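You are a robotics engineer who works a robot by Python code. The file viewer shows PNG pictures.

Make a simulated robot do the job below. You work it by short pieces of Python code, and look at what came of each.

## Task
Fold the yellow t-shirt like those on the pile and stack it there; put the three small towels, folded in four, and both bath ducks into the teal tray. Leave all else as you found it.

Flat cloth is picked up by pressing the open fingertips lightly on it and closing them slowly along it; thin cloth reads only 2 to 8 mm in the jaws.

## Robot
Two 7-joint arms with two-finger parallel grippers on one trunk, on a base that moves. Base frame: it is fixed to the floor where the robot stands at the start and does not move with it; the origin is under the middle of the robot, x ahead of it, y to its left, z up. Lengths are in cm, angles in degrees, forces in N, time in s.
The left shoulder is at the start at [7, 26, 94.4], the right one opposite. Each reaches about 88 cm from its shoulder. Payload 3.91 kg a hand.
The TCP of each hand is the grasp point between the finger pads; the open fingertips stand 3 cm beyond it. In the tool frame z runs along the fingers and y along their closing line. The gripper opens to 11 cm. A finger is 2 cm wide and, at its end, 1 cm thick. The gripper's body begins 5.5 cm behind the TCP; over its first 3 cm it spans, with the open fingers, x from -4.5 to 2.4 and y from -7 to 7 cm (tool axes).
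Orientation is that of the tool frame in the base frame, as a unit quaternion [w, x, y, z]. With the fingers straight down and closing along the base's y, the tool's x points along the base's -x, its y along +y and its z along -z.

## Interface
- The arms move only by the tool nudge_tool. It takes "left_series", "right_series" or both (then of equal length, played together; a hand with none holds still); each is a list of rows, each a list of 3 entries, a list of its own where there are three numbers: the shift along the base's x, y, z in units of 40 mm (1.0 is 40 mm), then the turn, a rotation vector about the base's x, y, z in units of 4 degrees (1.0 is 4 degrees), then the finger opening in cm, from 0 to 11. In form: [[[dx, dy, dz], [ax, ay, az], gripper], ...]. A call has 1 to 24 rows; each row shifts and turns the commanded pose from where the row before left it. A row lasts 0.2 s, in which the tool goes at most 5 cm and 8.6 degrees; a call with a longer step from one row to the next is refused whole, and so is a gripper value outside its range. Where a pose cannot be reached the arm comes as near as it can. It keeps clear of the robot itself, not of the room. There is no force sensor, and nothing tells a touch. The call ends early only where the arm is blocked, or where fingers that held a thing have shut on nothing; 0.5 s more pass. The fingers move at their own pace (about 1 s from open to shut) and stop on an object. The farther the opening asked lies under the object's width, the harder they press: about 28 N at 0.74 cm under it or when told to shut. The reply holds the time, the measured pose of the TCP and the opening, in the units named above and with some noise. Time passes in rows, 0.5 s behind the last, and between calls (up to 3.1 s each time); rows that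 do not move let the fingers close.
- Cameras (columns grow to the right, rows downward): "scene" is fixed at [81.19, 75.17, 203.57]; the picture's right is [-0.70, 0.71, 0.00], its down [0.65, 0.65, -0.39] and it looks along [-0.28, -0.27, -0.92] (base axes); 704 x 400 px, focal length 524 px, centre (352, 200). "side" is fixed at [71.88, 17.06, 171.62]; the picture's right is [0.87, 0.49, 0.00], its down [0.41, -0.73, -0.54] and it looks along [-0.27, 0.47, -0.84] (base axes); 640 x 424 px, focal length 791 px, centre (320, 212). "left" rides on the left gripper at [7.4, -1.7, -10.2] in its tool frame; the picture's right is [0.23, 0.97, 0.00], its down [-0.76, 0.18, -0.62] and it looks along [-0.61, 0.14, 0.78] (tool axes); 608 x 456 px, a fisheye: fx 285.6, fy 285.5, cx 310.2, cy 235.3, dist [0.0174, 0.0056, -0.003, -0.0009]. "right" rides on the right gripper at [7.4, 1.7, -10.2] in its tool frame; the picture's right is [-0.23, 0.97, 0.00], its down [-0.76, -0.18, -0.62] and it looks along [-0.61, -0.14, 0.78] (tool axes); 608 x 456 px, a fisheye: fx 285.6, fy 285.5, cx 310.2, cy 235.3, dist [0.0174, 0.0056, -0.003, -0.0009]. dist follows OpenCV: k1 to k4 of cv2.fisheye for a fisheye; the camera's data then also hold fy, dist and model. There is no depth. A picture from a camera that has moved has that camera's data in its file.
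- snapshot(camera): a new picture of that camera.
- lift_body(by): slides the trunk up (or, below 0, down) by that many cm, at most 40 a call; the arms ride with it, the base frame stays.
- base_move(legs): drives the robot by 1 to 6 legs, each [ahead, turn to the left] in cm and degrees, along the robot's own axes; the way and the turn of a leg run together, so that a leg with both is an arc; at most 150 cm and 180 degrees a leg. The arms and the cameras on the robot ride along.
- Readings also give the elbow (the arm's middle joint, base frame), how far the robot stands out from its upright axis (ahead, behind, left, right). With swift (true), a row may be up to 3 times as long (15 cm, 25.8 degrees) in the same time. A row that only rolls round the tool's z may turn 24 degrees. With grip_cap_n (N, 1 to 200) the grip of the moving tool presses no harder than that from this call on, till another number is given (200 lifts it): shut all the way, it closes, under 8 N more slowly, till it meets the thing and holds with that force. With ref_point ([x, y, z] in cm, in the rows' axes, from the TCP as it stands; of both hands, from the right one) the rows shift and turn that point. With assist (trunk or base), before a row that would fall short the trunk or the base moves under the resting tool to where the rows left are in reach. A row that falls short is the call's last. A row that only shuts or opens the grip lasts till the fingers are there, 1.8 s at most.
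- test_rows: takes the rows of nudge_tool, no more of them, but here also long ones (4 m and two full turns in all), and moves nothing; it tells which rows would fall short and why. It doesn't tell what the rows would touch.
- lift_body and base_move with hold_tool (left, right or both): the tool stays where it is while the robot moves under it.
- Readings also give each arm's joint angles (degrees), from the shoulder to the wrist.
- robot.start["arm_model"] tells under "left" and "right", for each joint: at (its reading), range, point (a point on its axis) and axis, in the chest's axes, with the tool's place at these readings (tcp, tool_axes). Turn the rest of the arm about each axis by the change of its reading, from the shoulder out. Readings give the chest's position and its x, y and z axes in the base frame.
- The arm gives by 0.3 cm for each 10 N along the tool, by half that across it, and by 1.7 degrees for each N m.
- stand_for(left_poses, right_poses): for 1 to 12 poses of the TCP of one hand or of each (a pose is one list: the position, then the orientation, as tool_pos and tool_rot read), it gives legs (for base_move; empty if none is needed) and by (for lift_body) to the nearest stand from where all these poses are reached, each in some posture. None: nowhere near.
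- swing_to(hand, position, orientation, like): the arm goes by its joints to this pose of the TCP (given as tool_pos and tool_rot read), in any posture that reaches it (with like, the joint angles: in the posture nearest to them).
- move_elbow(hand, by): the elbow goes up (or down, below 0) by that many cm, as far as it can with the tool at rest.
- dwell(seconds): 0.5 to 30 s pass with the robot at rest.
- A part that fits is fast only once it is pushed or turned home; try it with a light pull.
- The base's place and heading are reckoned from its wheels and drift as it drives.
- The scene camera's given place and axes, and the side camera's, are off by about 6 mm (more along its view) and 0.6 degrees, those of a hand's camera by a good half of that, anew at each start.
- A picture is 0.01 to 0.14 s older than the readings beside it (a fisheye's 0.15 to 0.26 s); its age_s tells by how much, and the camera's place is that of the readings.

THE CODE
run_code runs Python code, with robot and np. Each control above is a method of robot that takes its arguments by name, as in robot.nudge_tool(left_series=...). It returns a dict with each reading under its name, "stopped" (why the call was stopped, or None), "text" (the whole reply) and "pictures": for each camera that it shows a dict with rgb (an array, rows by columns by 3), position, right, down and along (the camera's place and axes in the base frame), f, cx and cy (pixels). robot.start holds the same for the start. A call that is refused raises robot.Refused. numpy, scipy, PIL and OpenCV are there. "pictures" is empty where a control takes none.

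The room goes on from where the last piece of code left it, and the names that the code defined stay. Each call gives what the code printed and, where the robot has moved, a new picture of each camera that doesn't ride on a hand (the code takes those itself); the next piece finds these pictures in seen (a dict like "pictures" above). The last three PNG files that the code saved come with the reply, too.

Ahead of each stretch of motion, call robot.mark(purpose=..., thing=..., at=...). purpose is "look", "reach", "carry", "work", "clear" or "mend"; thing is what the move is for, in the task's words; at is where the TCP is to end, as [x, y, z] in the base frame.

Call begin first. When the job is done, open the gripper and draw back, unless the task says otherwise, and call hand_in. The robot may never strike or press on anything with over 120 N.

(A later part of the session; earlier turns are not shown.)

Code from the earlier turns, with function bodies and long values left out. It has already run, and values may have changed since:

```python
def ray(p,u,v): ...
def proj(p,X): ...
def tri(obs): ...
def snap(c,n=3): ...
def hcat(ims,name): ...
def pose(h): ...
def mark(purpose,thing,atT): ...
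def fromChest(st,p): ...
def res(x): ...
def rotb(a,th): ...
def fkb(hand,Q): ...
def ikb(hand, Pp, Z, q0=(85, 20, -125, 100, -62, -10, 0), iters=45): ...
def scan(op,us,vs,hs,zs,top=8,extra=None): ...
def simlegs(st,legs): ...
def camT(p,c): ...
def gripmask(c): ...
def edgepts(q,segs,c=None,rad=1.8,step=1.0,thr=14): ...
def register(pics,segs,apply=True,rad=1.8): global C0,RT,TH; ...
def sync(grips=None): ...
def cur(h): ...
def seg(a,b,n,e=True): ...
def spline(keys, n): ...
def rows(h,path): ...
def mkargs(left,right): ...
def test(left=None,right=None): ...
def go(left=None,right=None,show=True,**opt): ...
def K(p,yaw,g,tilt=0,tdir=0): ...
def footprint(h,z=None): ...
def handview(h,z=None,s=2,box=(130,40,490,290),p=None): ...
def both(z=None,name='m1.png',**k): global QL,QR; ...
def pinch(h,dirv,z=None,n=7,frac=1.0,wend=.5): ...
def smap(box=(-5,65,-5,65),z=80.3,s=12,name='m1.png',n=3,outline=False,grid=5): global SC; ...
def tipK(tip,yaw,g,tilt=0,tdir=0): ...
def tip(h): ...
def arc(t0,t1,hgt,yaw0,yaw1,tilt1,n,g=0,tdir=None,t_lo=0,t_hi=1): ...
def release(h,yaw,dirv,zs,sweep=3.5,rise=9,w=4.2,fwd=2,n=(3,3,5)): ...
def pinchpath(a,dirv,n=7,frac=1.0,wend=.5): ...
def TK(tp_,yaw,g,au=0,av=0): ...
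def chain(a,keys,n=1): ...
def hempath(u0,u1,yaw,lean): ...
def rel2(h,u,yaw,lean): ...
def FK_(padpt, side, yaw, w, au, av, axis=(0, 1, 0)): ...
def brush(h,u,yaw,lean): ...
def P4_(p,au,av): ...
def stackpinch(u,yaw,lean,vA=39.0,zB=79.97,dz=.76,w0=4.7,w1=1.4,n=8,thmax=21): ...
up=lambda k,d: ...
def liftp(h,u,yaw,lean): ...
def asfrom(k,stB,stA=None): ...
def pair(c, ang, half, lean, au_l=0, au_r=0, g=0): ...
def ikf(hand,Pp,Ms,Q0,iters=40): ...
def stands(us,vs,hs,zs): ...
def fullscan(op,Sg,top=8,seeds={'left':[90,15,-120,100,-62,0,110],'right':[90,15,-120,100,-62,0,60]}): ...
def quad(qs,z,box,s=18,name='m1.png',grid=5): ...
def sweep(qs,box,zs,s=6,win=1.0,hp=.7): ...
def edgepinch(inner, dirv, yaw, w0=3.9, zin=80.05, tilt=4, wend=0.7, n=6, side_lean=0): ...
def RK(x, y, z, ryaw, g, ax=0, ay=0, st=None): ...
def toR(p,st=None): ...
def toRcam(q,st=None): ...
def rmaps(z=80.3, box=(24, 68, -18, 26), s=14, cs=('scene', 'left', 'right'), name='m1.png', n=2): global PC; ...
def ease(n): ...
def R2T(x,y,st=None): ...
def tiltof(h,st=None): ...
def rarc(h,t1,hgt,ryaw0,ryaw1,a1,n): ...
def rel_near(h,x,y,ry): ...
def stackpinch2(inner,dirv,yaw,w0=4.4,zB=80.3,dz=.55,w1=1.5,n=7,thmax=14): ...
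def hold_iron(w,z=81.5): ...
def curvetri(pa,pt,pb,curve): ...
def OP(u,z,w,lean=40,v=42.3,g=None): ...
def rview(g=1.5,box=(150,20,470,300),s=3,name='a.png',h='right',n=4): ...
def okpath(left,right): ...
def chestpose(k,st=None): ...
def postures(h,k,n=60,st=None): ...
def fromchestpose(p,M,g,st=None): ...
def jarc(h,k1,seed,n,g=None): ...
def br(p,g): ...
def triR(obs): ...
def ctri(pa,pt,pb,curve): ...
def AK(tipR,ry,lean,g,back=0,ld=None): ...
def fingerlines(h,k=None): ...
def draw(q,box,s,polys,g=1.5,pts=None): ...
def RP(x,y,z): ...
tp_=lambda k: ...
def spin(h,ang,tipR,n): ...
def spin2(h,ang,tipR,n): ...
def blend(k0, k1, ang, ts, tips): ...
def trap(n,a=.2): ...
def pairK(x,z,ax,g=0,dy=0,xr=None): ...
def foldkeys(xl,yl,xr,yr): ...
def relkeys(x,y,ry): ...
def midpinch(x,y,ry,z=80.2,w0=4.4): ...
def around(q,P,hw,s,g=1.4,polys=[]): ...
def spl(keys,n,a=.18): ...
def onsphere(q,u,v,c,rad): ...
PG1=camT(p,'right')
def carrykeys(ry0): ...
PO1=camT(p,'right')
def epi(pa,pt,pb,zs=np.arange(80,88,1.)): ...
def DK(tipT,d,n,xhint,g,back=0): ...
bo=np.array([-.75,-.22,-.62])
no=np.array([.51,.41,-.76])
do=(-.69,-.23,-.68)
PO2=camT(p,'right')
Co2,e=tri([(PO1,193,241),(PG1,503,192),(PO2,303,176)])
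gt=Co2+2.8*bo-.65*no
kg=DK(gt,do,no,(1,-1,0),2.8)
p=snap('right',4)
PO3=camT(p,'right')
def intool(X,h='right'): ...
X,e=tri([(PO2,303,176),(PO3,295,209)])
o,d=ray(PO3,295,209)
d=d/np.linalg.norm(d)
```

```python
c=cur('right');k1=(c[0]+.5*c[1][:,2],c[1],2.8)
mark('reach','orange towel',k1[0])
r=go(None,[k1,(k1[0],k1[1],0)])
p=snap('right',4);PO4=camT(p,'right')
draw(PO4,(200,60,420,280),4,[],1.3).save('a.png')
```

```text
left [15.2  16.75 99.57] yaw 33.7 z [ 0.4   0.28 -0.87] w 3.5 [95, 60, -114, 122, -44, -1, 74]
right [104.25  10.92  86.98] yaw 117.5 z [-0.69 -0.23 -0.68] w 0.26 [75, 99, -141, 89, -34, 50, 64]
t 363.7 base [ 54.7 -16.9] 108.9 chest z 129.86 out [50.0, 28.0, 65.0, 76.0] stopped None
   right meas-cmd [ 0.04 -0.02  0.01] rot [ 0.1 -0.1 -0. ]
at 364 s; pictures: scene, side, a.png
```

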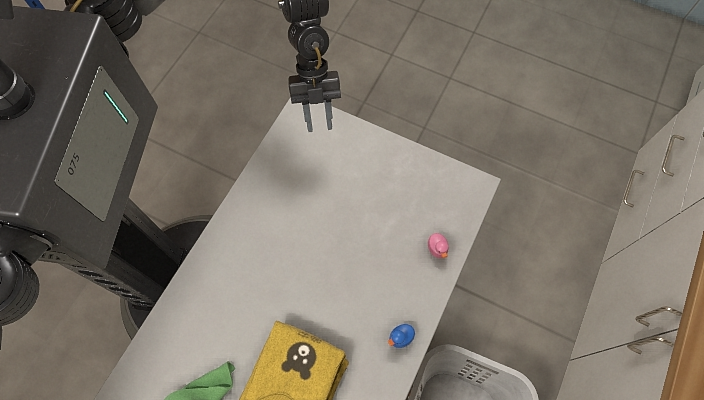

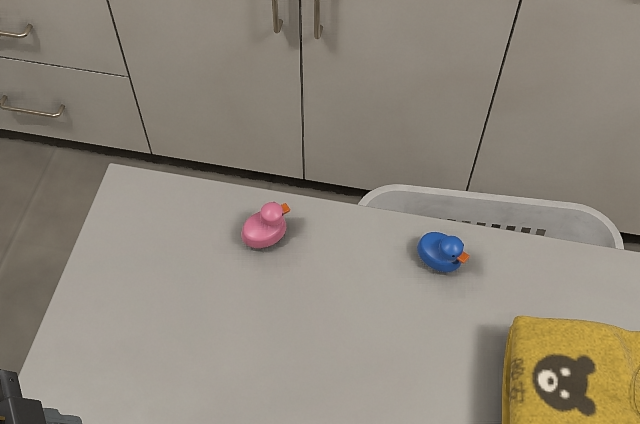

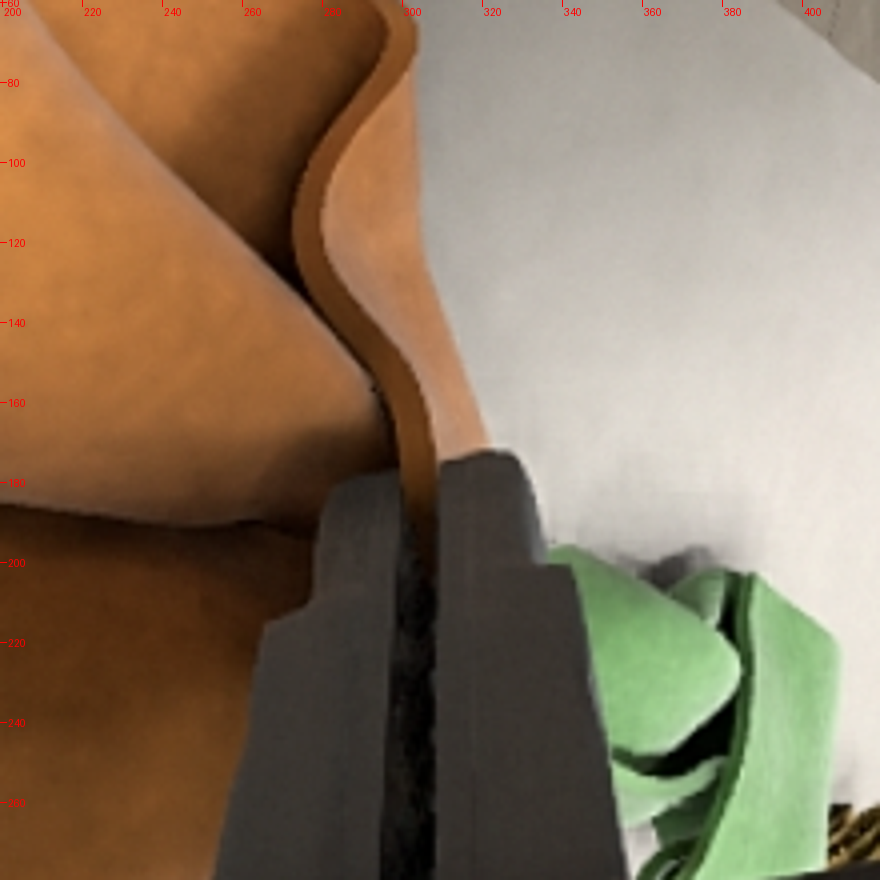

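```python
rng=np.random.default_rng(1);c=cur('right');print(toR(tip('right')).round(1),tiltof('right').round())
def cand(rng):
    U=rng.uniform
    P_=dict(bx=U(14,24),by=U(-71,-64),bax=U(10,30),bay=U(-35,-10),cx=U(38,48),cy=U(-68,-58),cax=U(30,48),cay=U(-28,-5),dx=U(58,65),dy=U(-42,-32),dax=U(30,42))
    p=P_
    ks=[RK(12,-60,98,20,0,8,10),RK(p['bx'],p['by'],116,38,0,p['bax'],p['bay']),RK(p['cx'],p['cy'],123,58,0,p['cax'],p['cay']),RK(p['dx'],p['dy'],123,75,0,p['dax'],8),RK(59,-14,122,87,0,20,14),RK(53,-4,117,92,0,6,8)]
    return P_,ks
good=[]
for i in range(14):
    P_,ks=cand(rng);o=okpath(None,spl([c]+ks,24,.05))
    print(i,o[:110])
    if o=='OK': good.append((P_,ks))
print([{k:round(v) for k,v in g[0].items()} for g in good])
```

```text
[ 10.3 -53.7  84.9] [ 0. 47.]
0 right hand would fall short: row 21, 22, 23, 24 (row 21: joint 2 at its end (1 is at the shoulder); short by 1
1 right hand would fall short: row 21, 22, 23, 24 (row 21: joint 1, 2 at its end (1 is at the shoulder); short b
2 right hand would fall short: row 21, 22, 23, 24 (row 21: joint 1, 2 at its end (1 is at the shoulder); short b
3 right hand would fall short: row 21, 22, 23, 24 (row 21: joint 2 at its end (1 is at the shoulder); short by 1
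4 right hand would fall short: row 21, 22, 23, 24 (row 21: joint 1, 2 at its end (1 is at the shoulder); short b
5 right hand would fall short: row 21, 22, 23, 24 (row 21: joint 2 at its end (1 is at the shoulder); short by 1
6 right hand would fall short: row 21, 22, 23, 24 (row 21: joint 1, 2 at its end (1 is at the shoulder); short b
7 right hand would fall short: row 21, 22, 23, 24 (row 21: joint 1, 2 at its end (1 is at the shoulder); short b
8 right hand would fall short: row 21, 22, 23, 24 (row 21: joint 1, 2 at its end (1 is at the shoulder); short b
9 right hand would fall short: row 21, 22, 23, 24 (row 21: joint 1, 2 at its end (1 is at the shoulder); short b
10 right hand would fall short: row 21, 22, 23, 24 (row 21: joint 1, 2 at its end (1 is at the shoulder); short b
11 right hand would fall short: row 21, 22, 23, 24 (row 21: joint 1, 2 at its end (1 is at the shoulder); short b
12 right hand would fall short: row 21, 22, 23, 24 (row 21: joint 1, 2 at its end (1 is at the shoulder); short b
13 right hand would fall short: row 22, 23, 24 (row 22: joint 1, 2 at its end (1 is at the shoulder); short by 5.
[]
at 364 s; pictures: scene, side
```

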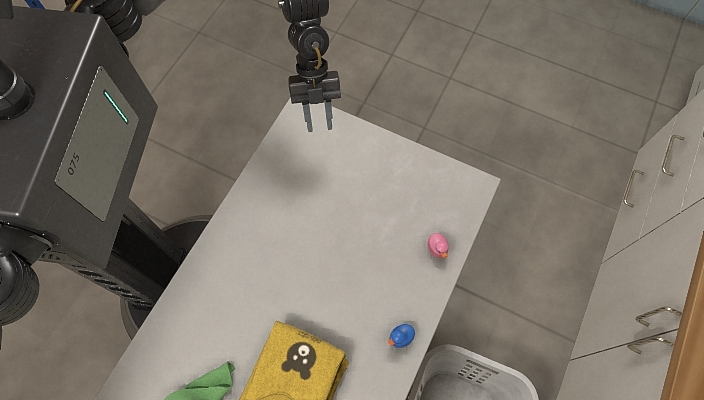

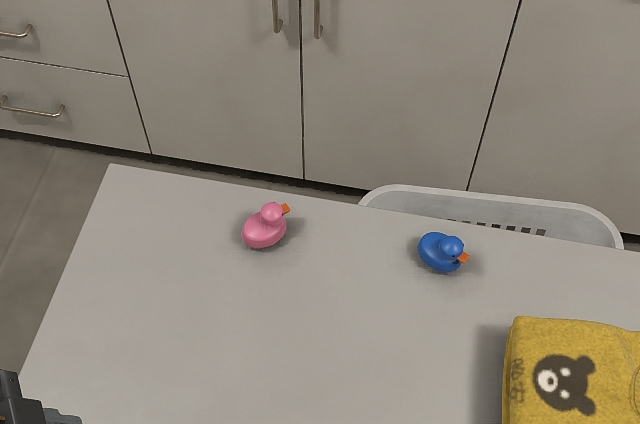

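```python
def cand(rng):
    U=rng.uniform
    p=dict(bx=U(14,26),by=U(-72,-62),bax=U(-5,25),bay=U(-25,15),cx=U(36,48),cy=U(-68,-56),cax=U(20,42),cay=U(-20,15),dx=U(56,62),dy=U(-48,-38),dax=U(28,42),day=U(0,20))
    ks=[RK(12,-59,98,20,0,3,22),RK(p['bx'],p['by'],116,38,0,p['bax'],p['bay']),RK(p['cx'],p['cy'],122.5,58,0,p['cax'],p['cay']),RK(p['dx'],p['dy'],122.5,72,0,p['dax'],p['day']),RK(62,-18,122,85,0,28,20),RK(53,-4,117,92,0,8,10)]
    return p,ks
import time;t0=time.time()
for i in range(36):
    P_,ks=cand(rng);o=okpath(None,spl([c]+ks,24,.05))
    print(i,[round(v) for v in P_.values()],o[28:90])
    if o=='OK': good.append((P_,ks))
    if time.time()-t0>100: break
print(len(good))
```

```text
0 [15, -65, 1, -9, 39, -58, 29, 14, 60, -41, 35, 6]  row 22, 23, 24 (row 22: joint 1, 2 at its end (1 is at the sh
1 [19, -63, 1, 15, 45, -64, 34, -7, 58, -43, 28, 10]  row 22, 23, 24 (row 22: joint 1, 2 at its end (1 is at the sh
2 [26, -69, 17, -7, 39, -57, 20, -9, 62, -45, 40, 12]  row 22, 23, 24 (row 22: joint 2 at its end (1 is at the shoul
3 [24, -66, 6, 5, 36, -63, 28, -3, 57, -46, 36, 8]  row 22, 23, 24 (row 22: joint 1, 2 at its end (1 is at the sh
4 [23, -66, 21, 4, 43, -65, 37, -11, 56, -38, 36, 15]  row 21, 22, 23, 24 (row 21: joint 1, 2 at its end (1 is at th
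5 [20, -66, -4, -18, 44, -61, 23, 13, 57, -43, 30, 14]  row 22, 23, 24 (row 22: joint 1, 2 at its end (1 is at the sh
6 [17, -71, -4, -18, 38, -62, 30, 14, 62, -40, 37, 17]  row 22, 23, 24 (row 22: joint 1, 2 at its end (1 is at the sh
7 [25, -72, -1, -11, 37, -61, 26, -11, 58, -47, 38, 13]  row 22, 23, 24 (row 22: joint 1, 2 at its end (1 is at the sh
8 [21, -72, 8, 2, 38, -63, 20, -17, 57, -44, 34, 18]  row 22, 23, 24 (row 22: joint 1, 2 at its end (1 is at the sh
9 [18, -72, 20, -23, 37, -56, 37, -8, 57, -44, 33, 17]  row 22, 23, 24 (row 22: joint 1, 2 at its end (1 is at the sh
10 [19, -71, 23, 0, 37, -67, 30, -17, 60, -42, 28, 16]  row 22, 23, 24 (row 22: joint 1, 2 at its end (1 is at the sh
11 [23, -63, 15, 3, 38, -68, 21, 14, 60, -39, 33, 15]  row 22, 23, 24 (row 22: joint 1, 2 at its end (1 is at the sh
12 [15, -70, 3, -3, 43, -62, 29, 0, 62, -43, 40, 1]  row 22, 23, 24 (row 22: joint 1, 2 at its end (1 is at the sh
13 [19, -66, 14, -15, 41, -57, 34, 0, 56, -47, 31, 3]  row 22, 23, 24 (row 22: joint 1, 2 at its end (1 is at the sh
14 [26, -72, 6, -23, 44, -67, 22, -17, 58, -42, 39, 5]  row 22, 23, 24 (row 22: joint 1, 2 at its end (1 is at the sh
15 [17, -64, 17, -20, 46, -58, 24, 2, 57, -46, 35, 10]  row 22, 23, 24 (row 22: joint 1, 2 at its end (1 is at the sh
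16 [20, -67, 1, 6, 39, -57, 31, -9, 57, -43, 33, 12]  row 21, 22, 23, 24 (row 21: joint 2 at its end (1 is at the s
17 [20, -72, 20, -23, 46, -58, 40, 3, 57, -44, 34, 13]  row 22, 23, 24 (row 22: joint 1, 2 at its end (1 is at the sh
18 [19, -65, 1, -11, 43, -63, 23, 14, 60, -40, 33, 19]  row 22, 23, 24 (row 22: joint 1, 2 at its end (1 is at the sh
19 [24, -62, 1, -6, 41, -61, 26, -16, 59, -42, 33, 20]  row 21, 22, 23, 24 (row 21: joint 1, 2 at its end (1 is at th
20 [19, -69, 19, -6, 39, -65, 41, 14, 60, -45, 38, 4]  row 22, 23, 24 (row 22: joint 1, 2 at its end (1 is at the sh
21 [18, -67, 7, -11, 48, -66, 34, -19, 57, -46, 42, 15]  row 22, 23, 24 (row 22: joint 1, 2 at its end (1 is at the sh
22 [24, -72, 15, -7, 41, -60, 27, -2, 58, -44, 35, 3]  row 22, 23, 24 (row 22: joint 1, 2 at its end (1 is at the sh
23 [17, -68, 9, 7, 44, -61, 39, -13, 57, -44, 30, 11]  row 22, 23, 24 (row 22: joint 1, 2 at its end (1 is at the sh
24 [21, -71, 16, -3, 41, -57, 39, -12, 57, -39, 30, 15]  row 21, 22, 23, 24 (row 21: joint 2 at its end (1 is at the s
25 [18, -68, 12, 12, 36, -66, 36, -6, 58, -38, 32, 14]  row 22, 23, 24 (row 22: joint 1, 2 at its end (1 is at the sh
26 [26, -64, 16, 4, 46, -65, 34, 8, 61, -39, 41, 2]  row 22, 23, 24 (row 22: joint 1, 2 at its end (1 is at the sh
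27 [19, -67, 22, -8, 39, -68, 26, 7, 56, -46, 32, 11]  row 22, 23, 24 (row 22: joint 1, 2 at its end (1 is at the sh
28 [18, -63, 1, -3, 45, -57, 39, -15, 61, -41, 34, 1]  row 21, 22, 23, 24 (row 21: joint 1, 2 at its end (1 is at th
29 [16, -65, -2, -12, 39, -59, 28, -17, 58, -45, 38, 6]  row 22, 23, 24 (row 22: joint 1, 2 at its end (1 is at the sh
30 [22, -67, 22, 4, 41, -62, 30, 11, 57, -44, 35, 9]  row 21, 22, 23, 24 (row 21: joint 2 at its end (1 is at the s
31 [21, -67, 7, 2, 40, -61, 36, -15, 58, -39, 42, 20]  row 22, 23, 24 (row 22: joint 1, 2 at its end (1 is at the sh
32 [15, -64, 23, 11, 45, -60, 36, 0, 61, -43, 31, 2]  row 22, 23, 24 (row 22: joint 1, 2 at its end (1 is at the sh
33 [25, -64, 0, 8, 40, -60, 28, -13, 57, -47, 29, 1]  row 22, 23, 24 (row 22: joint 1, 2 at its end (1 is at the sh
34 [15, -64, 11, -20, 42, -61, 31, -13, 59, -39, 33, 10]  row 22, 23, 24 (row 22: joint 1, 2 at its end (1 is at the sh
35 [25, -70, 17, -6, 45, -64, 32, -7, 61, -39, 37, 20]  row 22, 23, 24 (row 22: joint 1, 2 at its end (1 is at the sh
0
at 364 s; pictures: scene, side
```

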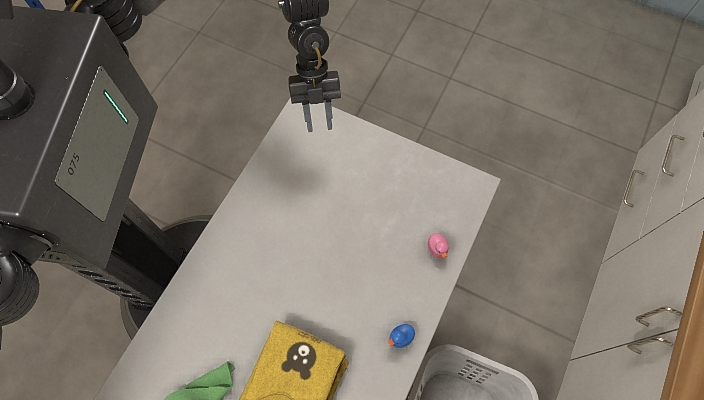

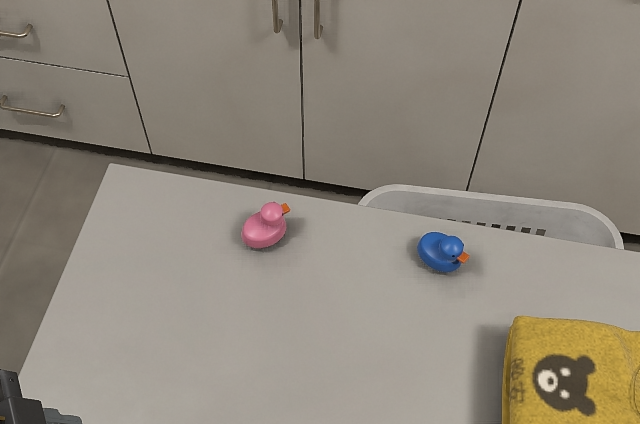

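```python
def cand(rng):
    U=rng.uniform
    p=dict(ay=U(-62,-56),bx=U(18,28),by=U(-72,-63),bax=U(-10,15),bay=U(25,48),cx=U(32,44),cy=U(-68,-60),cax=U(15,40),cay=U(15,40),dx=U(56,62),dy=U(-50,-42),dax=U(32,44),day=U(10,25))
    ks=[RK(14,p['ay'],96,15,0,-3,45),RK(p['bx'],p['by'],110,28,0,p['bax'],p['bay']),RK(p['cx'],p['cy'],122,45,0,p['cax'],p['cay']),RK(p['dx'],p['dy'],122.5,65,0,p['dax'],p['day']),RK(62,-18,122,85,0,28,20),RK(53,-4,117,92,0,8,10)]
    return p,ks
t0=time.time()
for i in range(24):
    P_,ks=cand(rng);o=okpath(None,spl([c]+ks,24,.05))
    print(i,[round(v) for v in P_.values()],o[28:100] or o)
    if o=='OK': good.append((P_,ks))
    if time.time()-t0>100: break
print(len(good))
```

```text
0 [-58, 26, -64, -3, 48, 37, -64, 20, 36, 58, -44, 35, 15]  row 22, 23, 24 (row 22: joint 1, 2 at its end (1 is at the shoulder); s
1 [-60, 20, -72, 9, 47, 35, -67, 24, 17, 60, -47, 39, 24]  row 22, 23, 24 (row 22: joint 1, 2 at its end (1 is at the shoulder); s
2 [-57, 27, -64, 5, 37, 32, -67, 28, 36, 59, -50, 35, 21]  row 22, 23, 24 (row 22: joint 1, 2 at its end (1 is at the shoulder); s
3 [-61, 20, -69, 5, 44, 35, -63, 28, 26, 59, -43, 35, 17]  row 22, 23, 24 (row 22: joint 1, 2 at its end (1 is at the shoulder); s
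4 [-61, 23, -65, 15, 36, 36, -63, 24, 18, 59, -44, 43, 25]  row 21, 22, 23, 24 (row 21: joint 1, 2 at its end (1 is at the shoulder
5 [-60, 21, -71, 1, 44, 35, -61, 33, 20, 60, -43, 43, 12] OK
6 [-57, 26, -70, -3, 47, 36, -66, 33, 18, 59, -47, 39, 19]  row 22, 23, 24 (row 22: joint 1, 2 at its end (1 is at the shoulder); s
7 [-58, 22, -64, 11, 46, 37, -62, 26, 22, 60, -42, 42, 14]  row 21, 22, 23, 24 (row 21: joint 1, 2 at its end (1 is at the shoulder
8 [-61, 26, -66, 12, 28, 42, -65, 22, 24, 62, -42, 33, 15]  row 21, 22, 23, 24 (row 21: joint 1, 2 at its end (1 is at the shoulder
9 [-58, 18, -72, -9, 45, 36, -65, 35, 23, 60, -47, 36, 16]  row 22, 23, 24 (row 22: joint 1, 2 at its end (1 is at the shoulder); s
10 [-61, 19, -64, 12, 36, 40, -61, 25, 33, 61, -49, 34, 21]  row 22, 23, 24 (row 22: joint 1, 2 at its end (1 is at the shoulder); s
11 [-58, 20, -65, 10, 33, 36, -67, 26, 18, 59, -45, 39, 11]  row 22, 23, 24 (row 22: joint 1, 2 at its end (1 is at the shoulder); s
12 [-58, 26, -71, 5, 44, 34, -61, 39, 33, 61, -48, 40, 24] OK
13 [-62, 26, -70, 10, 40, 42, -65, 26, 38, 56, -49, 44, 24]  row 22, 23, 24 (row 22: joint 1, 2 at its end (1 is at the shoulder); s
14 [-61, 28, -70, 12, 46, 32, -68, 23, 38, 61, -47, 42, 15]  row 22, 23, 24 (row 22: joint 1, 2 at its end (1 is at the shoulder); s
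15 [-60, 20, -63, 10, 36, 35, -60, 25, 20, 59, -44, 41, 12]  row 21, 22, 23, 24 (row 21: joint 1, 2 at its end (1 is at the shoulder
16 [-56, 25, -71, 11, 47, 42, -68, 27, 30, 61, -46, 33, 24]  row 22, 23, 24 (row 22: joint 1, 2 at its end (1 is at the shoulder); s
17 [-56, 23, -72, 11, 42, 44, -68, 26, 22, 57, -44, 36, 11]  row 22, 23, 24 (row 22: joint 1, 2 at its end (1 is at the shoulder); s
18 [-61, 26, -67, -5, 41, 34, -63, 31, 15, 59, -44, 41, 21] OK
19 [-57, 26, -64, 0, 26, 34, -66, 16, 18, 59, -48, 35, 21]  row 21, 22, 23, 24 (row 21: joint 2 at its end (1 is at the shoulder); 
20 [-57, 27, -69, 8, 45, 34, -66, 31, 22, 57, -47, 32, 17]  row 22, 23, 24 (row 22: joint 1, 2 at its end (1 is at the shoulder); s
21 [-62, 20, -70, -2, 28, 38, -62, 23, 38, 61, -48, 32, 22]  row 22, 23, 24 (row 22: joint 1, 2 at its end (1 is at the shoulder); s
22 [-61, 21, -67, 15, 32, 38, -63, 32, 20, 60, -46, 40, 12]  row 21, 22, 23, 24 (row 21: joint 2 at its end (1 is at the shoulder); 
23 [-61, 28, -65, 11, 46, 44, -65, 34, 31, 59, -45, 36, 23]  row 21, 22, 23, 24 (row 21: joint 2 at its end (1 is at the shoulder); 
3
at 364 s; pictures: scene, side
```

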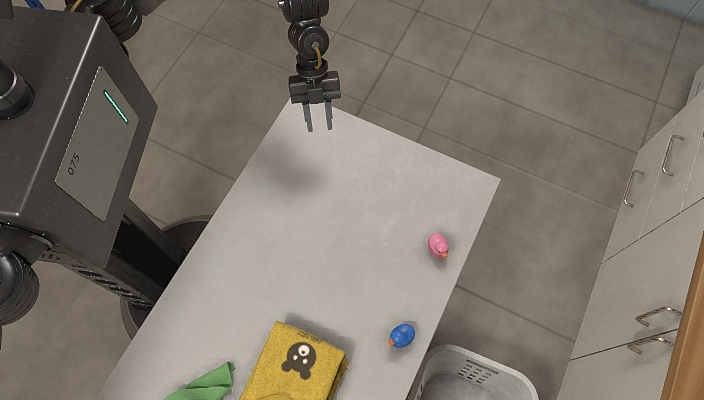

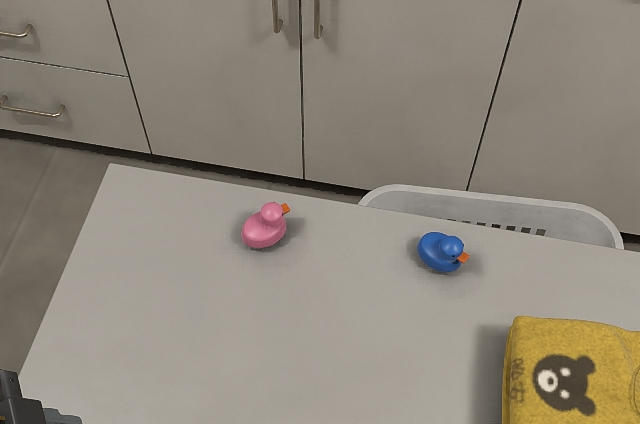

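```python
def st2(c2,p=(60,-43,43,12)): return [c2,RK(p[0],p[1],123,65,0,p[2],p[3]),RK(62,-18,122.5,85,0,28,20),RK(53,-4,117,92,0,8,10)]
best=None
for (bx,by,bz,cx,cy,cax,cay) in[(19,-68,110,33,-61,36,22),(20,-69,111,32,-61,36,26),(21,-70,111,33,-60,38,28),(21,-71,110,35,-61,33,20)]:
    ks=[RK(13,-59,96,15,0,-3,45),RK(bx,by,bz,28,0,3,44),RK(cx,cy,123,45,0,cax,cay)]
    s1=spl([c]+ks,14,.25)
    oo=[okpath(None,s1+spl(st2(ks[-1],p),10,.05))[:40] for p in[(60,-43,43,12),(61,-48,40,24),(59,-44,41,21)]]
    print(bx,by,oo)
    if best is None and oo.count('OK')>=2: best=s1
if best:
    test(None,best);mark('carry','orange towel',best[-1][0]);r=go(None,best)
    PT=rview(1.1,(100,0,520,400),2,n=1)
```

```text
19 -68 ['OK', 'OK', 'OK']
20 -69 ['OK', 'OK', 'OK']
21 -70 ['OK', 'OK', 'OK']
21 -71 ['right hand would fall short: row 23, 24 ', 'right hand would fall short: row 23, 24 ', 'right hand would fall short: row 23, 24 ']
right_series 14 max step 5.7 cm 9.0 deg
every row is in reach
Traceback (most recent call last):
  File "code186", line 10, in <module>
    test(None,best);mark('carry','orange towel',best[-1][0]);r=go(None,best)
                                                               ~~^^^^^^^^^^^
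  File "code29", line 38, in go
    kw=mkargs(left,right);r=robot.nudge_tool(**kw,**opt);upd(r,show)
                            ~~~~~~~~~~~~~~~~^^^^^^^^^^^^
Refused: row 4 steps farther than a row can; nothing moved
at 364 s; pictures: scene, side
```

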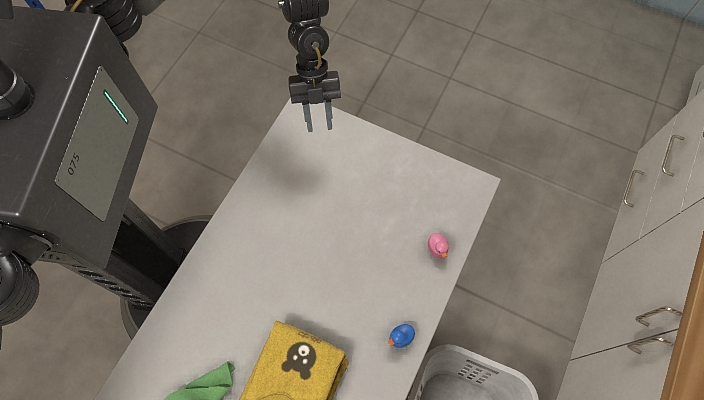

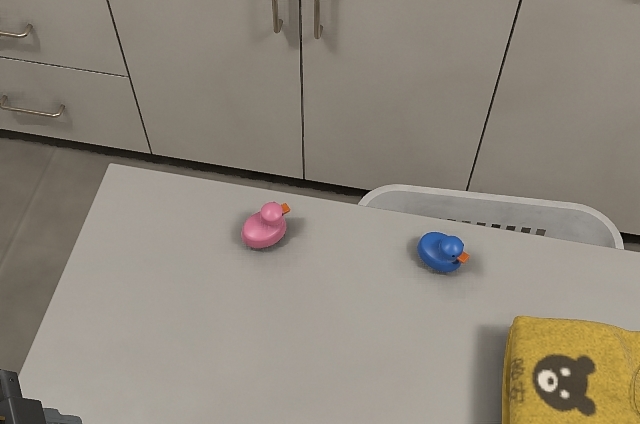

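```python
ks=[RK(13,-59,96,15,0,-3,45),RK(20,-69,111,28,0,3,44),RK(32,-61,123,45,0,36,26)]
s1=spl([c]+ks,18,.22);test(None,s1)
o=okpath(None,s1+spl(st2(ks[-1]),6,.05));print(o)
if o=='OK':
    mark('carry','orange towel',s1[-1][0]);r=go(None,s1)
    PT=rview(1.1,(100,0,520,400),2,n=1)
    for p in[(60,-43,43,12),(61,-48,40,24),(59,-44,41,21)]: print(okpath(None,spl(st2(cur('right'),p),24,.2))[:80])
```

```text
right_series 18 max step 4.5 cm 6.9 deg
every row is in reach
OK
left [15.2  16.75 99.58] yaw 33.7 z [ 0.4   0.28 -0.87] w 3.5 [95, 60, -114, 122, -44, -1, 74]
right [103.73  31.96 125.19] yaw 156.9 z [-0.57  0.4  -0.72] w 0.26 [63, 119, -51, 102, -63, 45, 53]
t 368.1 base [ 54.7 -16.9] 108.9 chest z 129.92 out [50.0, 28.0, 65.0, 75.0] stopped None
   right meas-cmd [0.04 0.04 0.05] rot [-0.2  0.1 -0.3]
OK
right hand would fall short: row 19, 20, 21, 22, 23, 24 (row 19: joint 1, 2 at i
OK
at 369 s; pictures: scene, side, a.png
```

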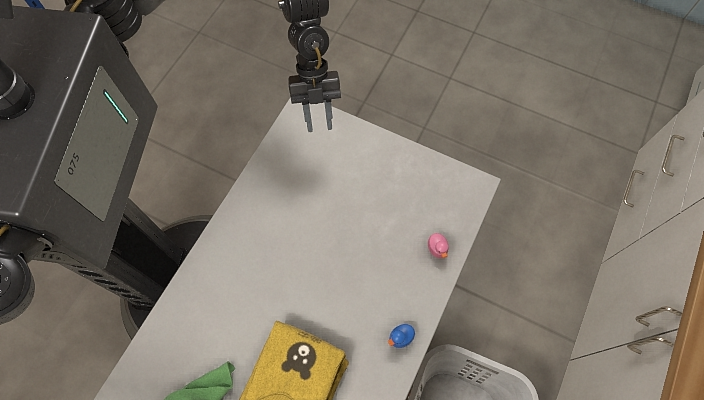

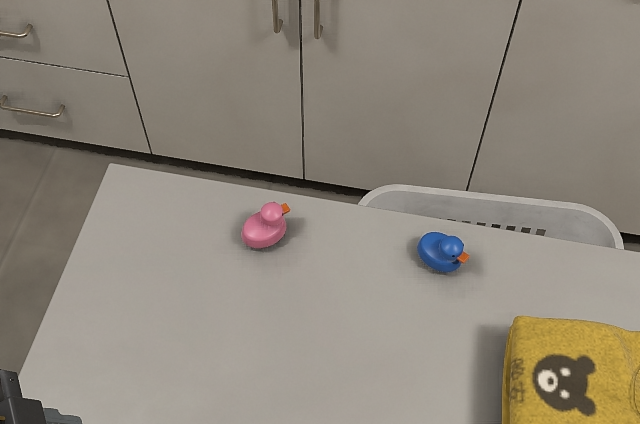

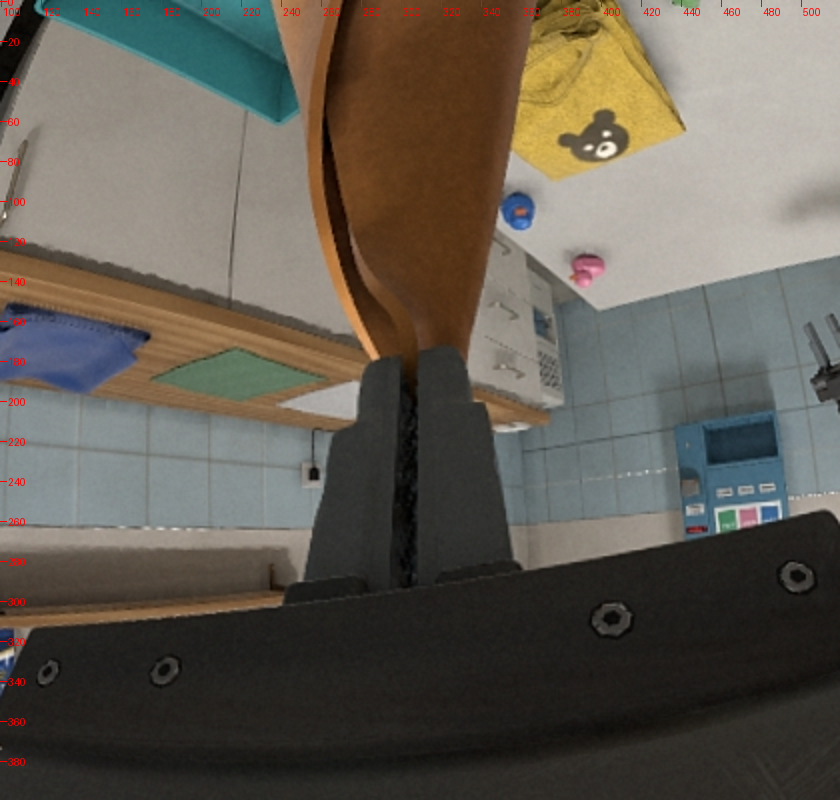

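```python
c=cur('right')
def st2b(p,ry): return [c,RK(p[0],p[1],123.5,45+(ry-45)*.33,0,p[2],p[3]),RK(62,-18,123,45+(ry-45)*.72,0,28,18),RK(54,-4,118,ry,0,8,8)]
kLs=AK((52,15,99),-78,62,3.5)
sel=None
for p in[(60,-43,43,12),(59,-44,41,21),(60,-42,46,15),(58,-42,44,8)]:
    pr=spl(st2b(p,195),24,.12);pl=seg(cur('left'),kLs,24)
    o=okpath(pl,pr);print(p,o[:120])
    if o=='OK' and sel is None: sel=(pl,pr)
if sel: test(*sel)
```

```text
(60, -43, 43, 12) OK
(59, -44, 41, 21) OK
(60, -42, 46, 15) OK
(58, -42, 44, 8) OK
left_series 24 max step 0.6 cm 1.9 deg
right_series 24 max step 5.0 cm 7.5 deg
every row is in reach
at 372 s; pictures: scene, side
```

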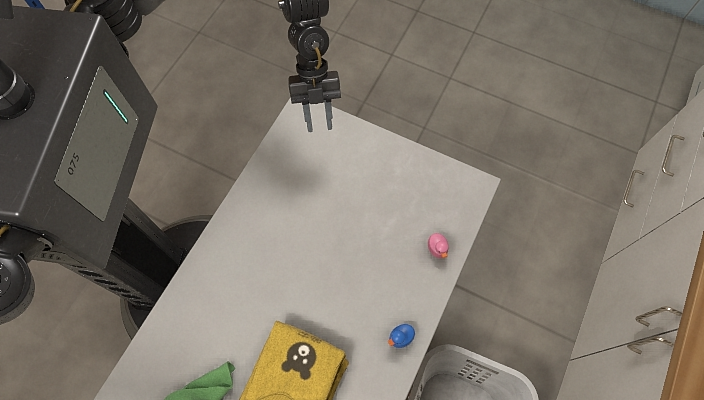

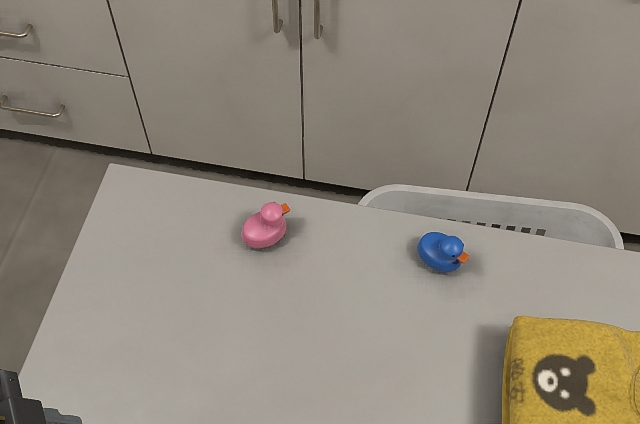

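```python
def st2b(p,ry): return [c,RK(p[0],p[1],123.5,45+(ry-45)*.33,0,p[2],p[3]),RK(60,-19,123,45+(ry-45)*.72,0,28,18),RK(54,-5,118,ry,0,8,8)]
pr=spl(st2b((56,-42,44,8),195),24,.12);pl=seg(cur('left'),kLs,24)
r=test(pl,pr)
if 'every row' in r['text']:
    mark('carry','orange towel',pr[-1][0]);r=go(pl,pr)
    for i in range(8): snap('side',1)
    S2={c_:snap(c_,1) for c_ in('scene','side','left','right')};T2={c_:camT(S2[c_],c_) for c_ in S2}
    P_=tip('right')-[0,0,17]
    hcat([around(T2['scene'],P_,70,5),around(T2['side'],P_,120,3)],'a.png');hcat([around(T2['left'],P_,130,3),around(T2['right'],P_,130,3)],'b.png')
```

```text
left_series 24 max step 0.6 cm 1.9 deg
right_series 24 max step 4.4 cm 7.5 deg
every row is in reach
left [ 21.24  26.07 100.32] yaw 30.6 z [ 0.75  0.46 -0.47] w 3.5 [77, 55, -106, 106, -12, 16, 62]
right [ 42.45  35.53 120.94] yaw -56.7 z [-0.17  0.08 -0.98] w 0.26 [120, 12, -103, 96, -71, 21, -18]
t 381.8 base [ 54.7 -16.9] 108.9 chest z 129.9 out [62.0, 28.0, 63.0, 37.0] stopped None
   left meas-cmd [-0.09  0.03 -0.09] rot [0.1 0.3 0.2]
   right meas-cmd [ 0.05  0.01 -0.  ] rot [-0.2 -0.1 -0.1]
at 383 s; pictures: scene, side, a.png, b.png
```

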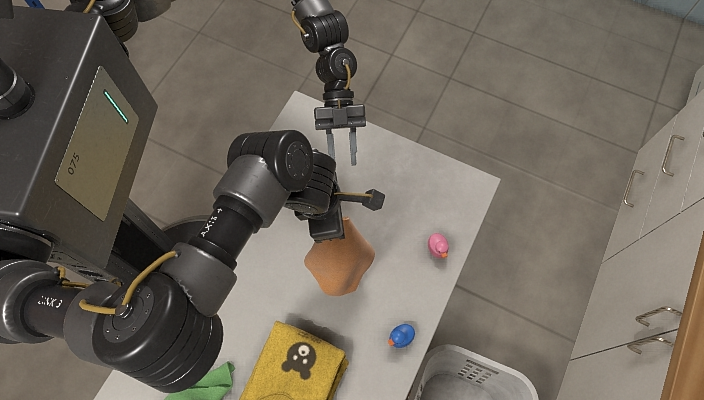

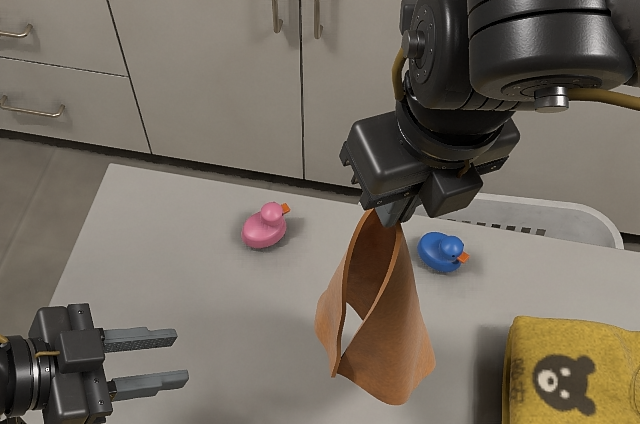

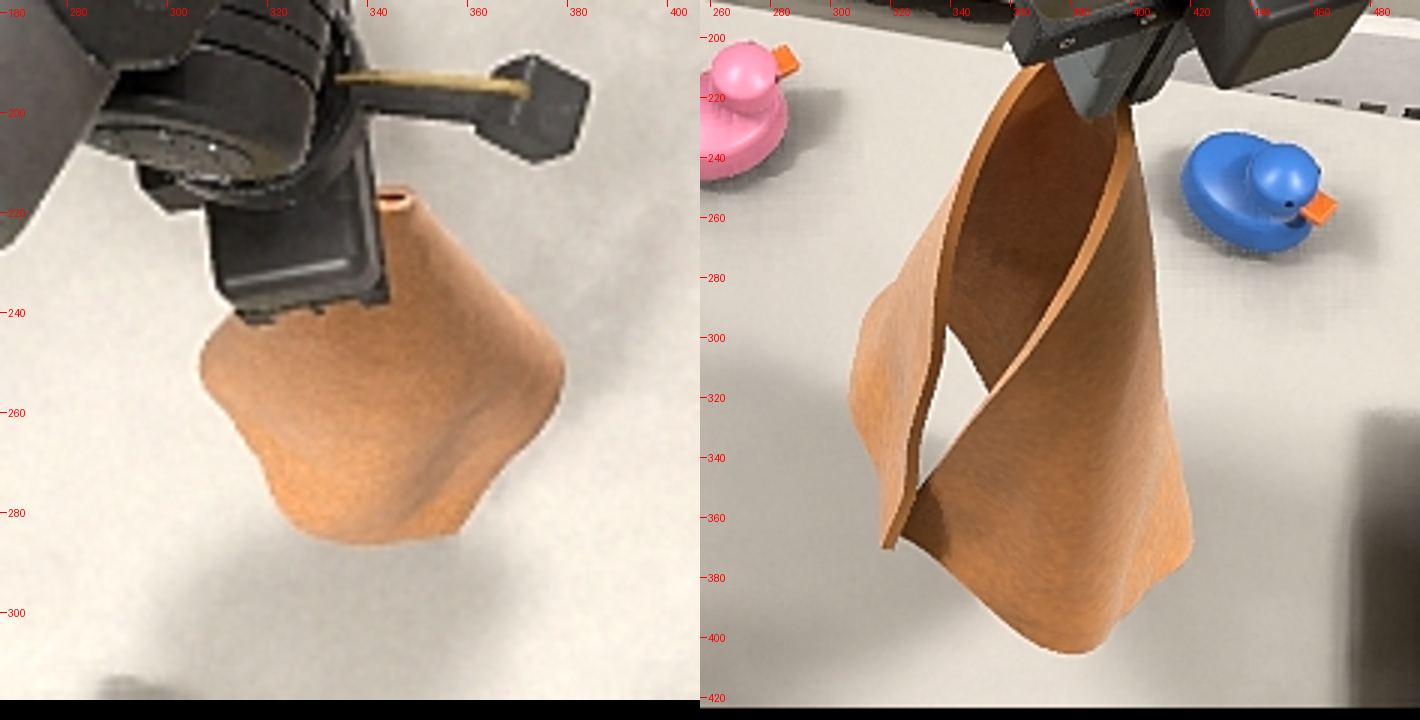

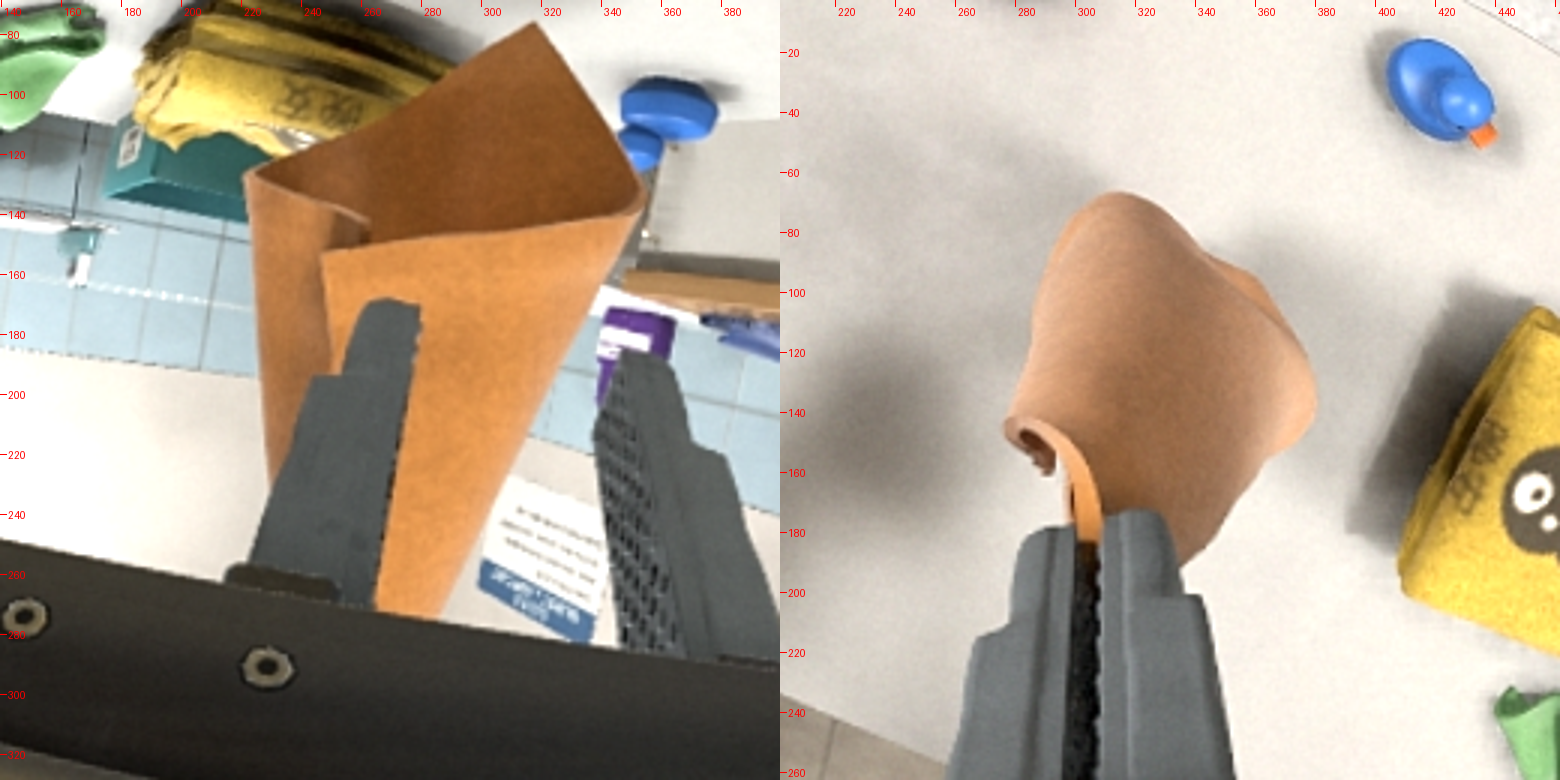

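```python
S2={c_:snap(c_,2) for c_ in('scene','side','left','right')};T2={c_:camT(S2[c_],c_) for c_ in S2}
hcat([draw(T2['side'],(290,260,430,420),5,[],1.3),draw(T2['left'],(200,70,370,240),5,[],1.1)],'a.png')
print(toR(tip('right')))
```

```text
[ 54.  -5. 118.]
at 387 s; pictures: a.png
```

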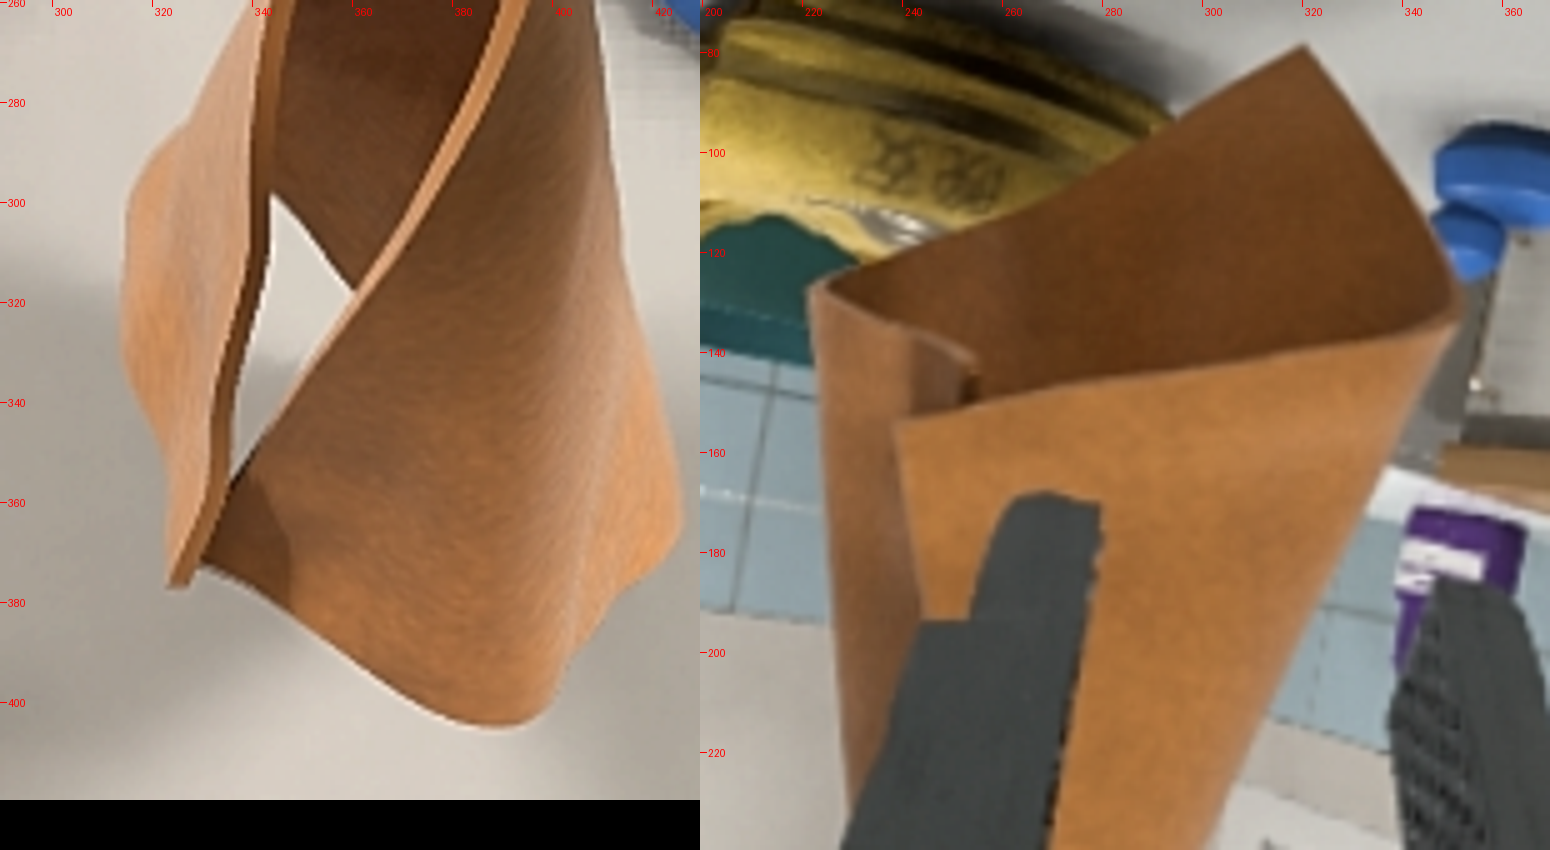

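```python
print('outer',triR([(T2['side'],325,377),(T2['left'],239,154)]),'inner',triR([(T2['side'],330,372),(T2['left'],254,141)]))
held=[(325,377),(332,358),(334,335),(341,310),(343,270)]
for pt in[(241,170),(243,185),(244,192)]: print('held',ctri(T2['left'],pt,T2['side'],held))
low=[(323,377),(323,355),(315,335),(314,305),(322,290)]
for pt in[(255,151),(275,146),(300,142),(330,138)]: print('low',ctri(T2['left'],pt,T2['side'],low))
low2=[(330,372),(345,382),(370,398),(392,404)]
for pt in[(245,138),(236,134),(226,128)]: print('inner low',ctri(T2['left'],pt,T2['side'],low2))
for ry in(5,-15,-30):
    k=AK((52,-0.5,96.5),ry,62,3);print(ry,okpath(seg(cur('left'),k,10),None)[:150])
```

```text
outer (array([49. ,  0.8, 96.7]), [0.21, 0.21]) inner (array([50.2,  0.1, 95. ]), [0.11, 0.11])
held (array([49.3,  0.6, 98.2]), 0.01, array([328., 370.]))
held (array([49.9,  0.1, 99.7]), 0.0, array([332., 359.]))
held (array([ 50.1,   0. , 100.4]), 0.01, array([332., 354.]))
low (array([50.3,  0.9, 96.1]), 0.0, array([323., 369.]))
low (array([52.3,  0.6, 95.1]), 0.0, array([323., 354.]))
low (array([54.7,  1. , 94.2]), 0.0, array([316., 337.]))
low (array([57.9,  0.8, 92.9]), 0.01, array([314., 314.]))
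inner low (array([49.2, -1.2, 94.7]), 0.0, array([344., 382.]))
inner low (array([48.3, -2.5, 94.3]), 0.0, array([358., 391.]))
inner low (array([47. , -5. , 93.5]), 0.0, array([384., 402.]))
5 left hand would fall short: row 9, 10 (row 9: the arm would meet the robot's body; short by 1.7 cm and 8.0 degrees; another posture of the arm reaches
-15 OK
-30 OK
at 388 s; pictures: scene, side
```

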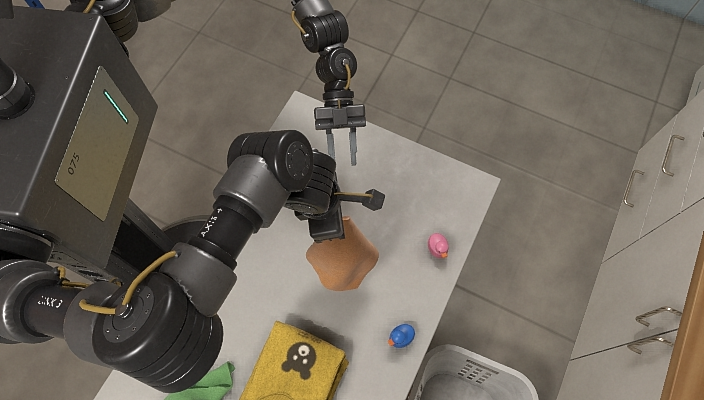

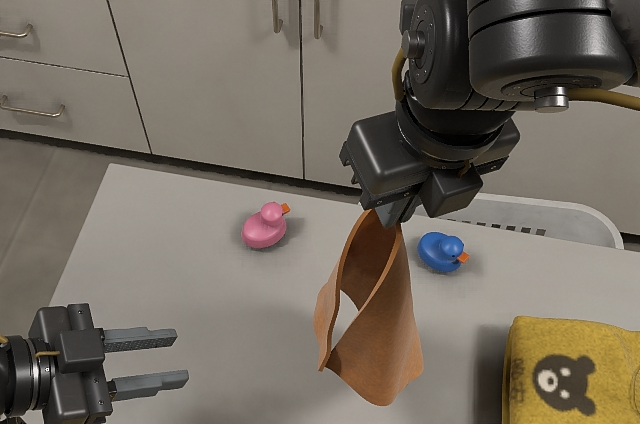

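```python
kR=RK(55,-6,118,135,0,25,-22);kL=AK((46,11,99),-55,62,3.8)
pr=seg(cur('right'),kR,14);pl=seg(cur('left'),kL,14)
r=test(pl,pr)
def look4(P_,wait=6):
    global S2,T2
    for i in range(wait): snap('side',1)
    S2={c_:snap(c_,1) for c_ in('scene','right','side','left')};T2={c_:camT(S2[c_],c_) for c_ in S2}
    hcat([around(T2['side'],P_,110,4,1.3),around(T2['left'],P_,110,4,1.1)],'a.png');hcat([around(T2['scene'],P_,65,6,1.3),around(T2['right'],P_,130,3,1.2)],'b.png')
if 'every row' in r['text']:
    mark('work','orange towel',kR[0]);r=go(pl,pr);look4(tip('right')-[0,0,19])
```

```text
left_series 14 max step 0.8 cm 2.2 deg
right_series 14 max step 0.1 cm 6.4 deg
every row is in reach
left [ 27.73  20.93 100.33] yaw 53.8 z [ 0.52  0.71 -0.47] w 3.8 [66, 56, -106, 131, 3, -28, 65]
right [ 41.93  35.49 120.53] yaw -116.7 z [ 0.21  0.51 -0.83] w 0.26 [133, -13, -123, 96, -74, 18, 53]
t 391.1 base [ 54.7 -16.9] 108.9 chest z 129.9 out [57.0, 28.0, 63.0, 33.0] stopped None
   left meas-cmd [-0.04  0.05 -0.08] rot [-0.2  0.2  0. ]
   right meas-cmd [ 0.06 -0.04  0.02] rot [ 0.1 -0.3 -0. ]
at 392 s; pictures: scene, side, a.png, b.png
```

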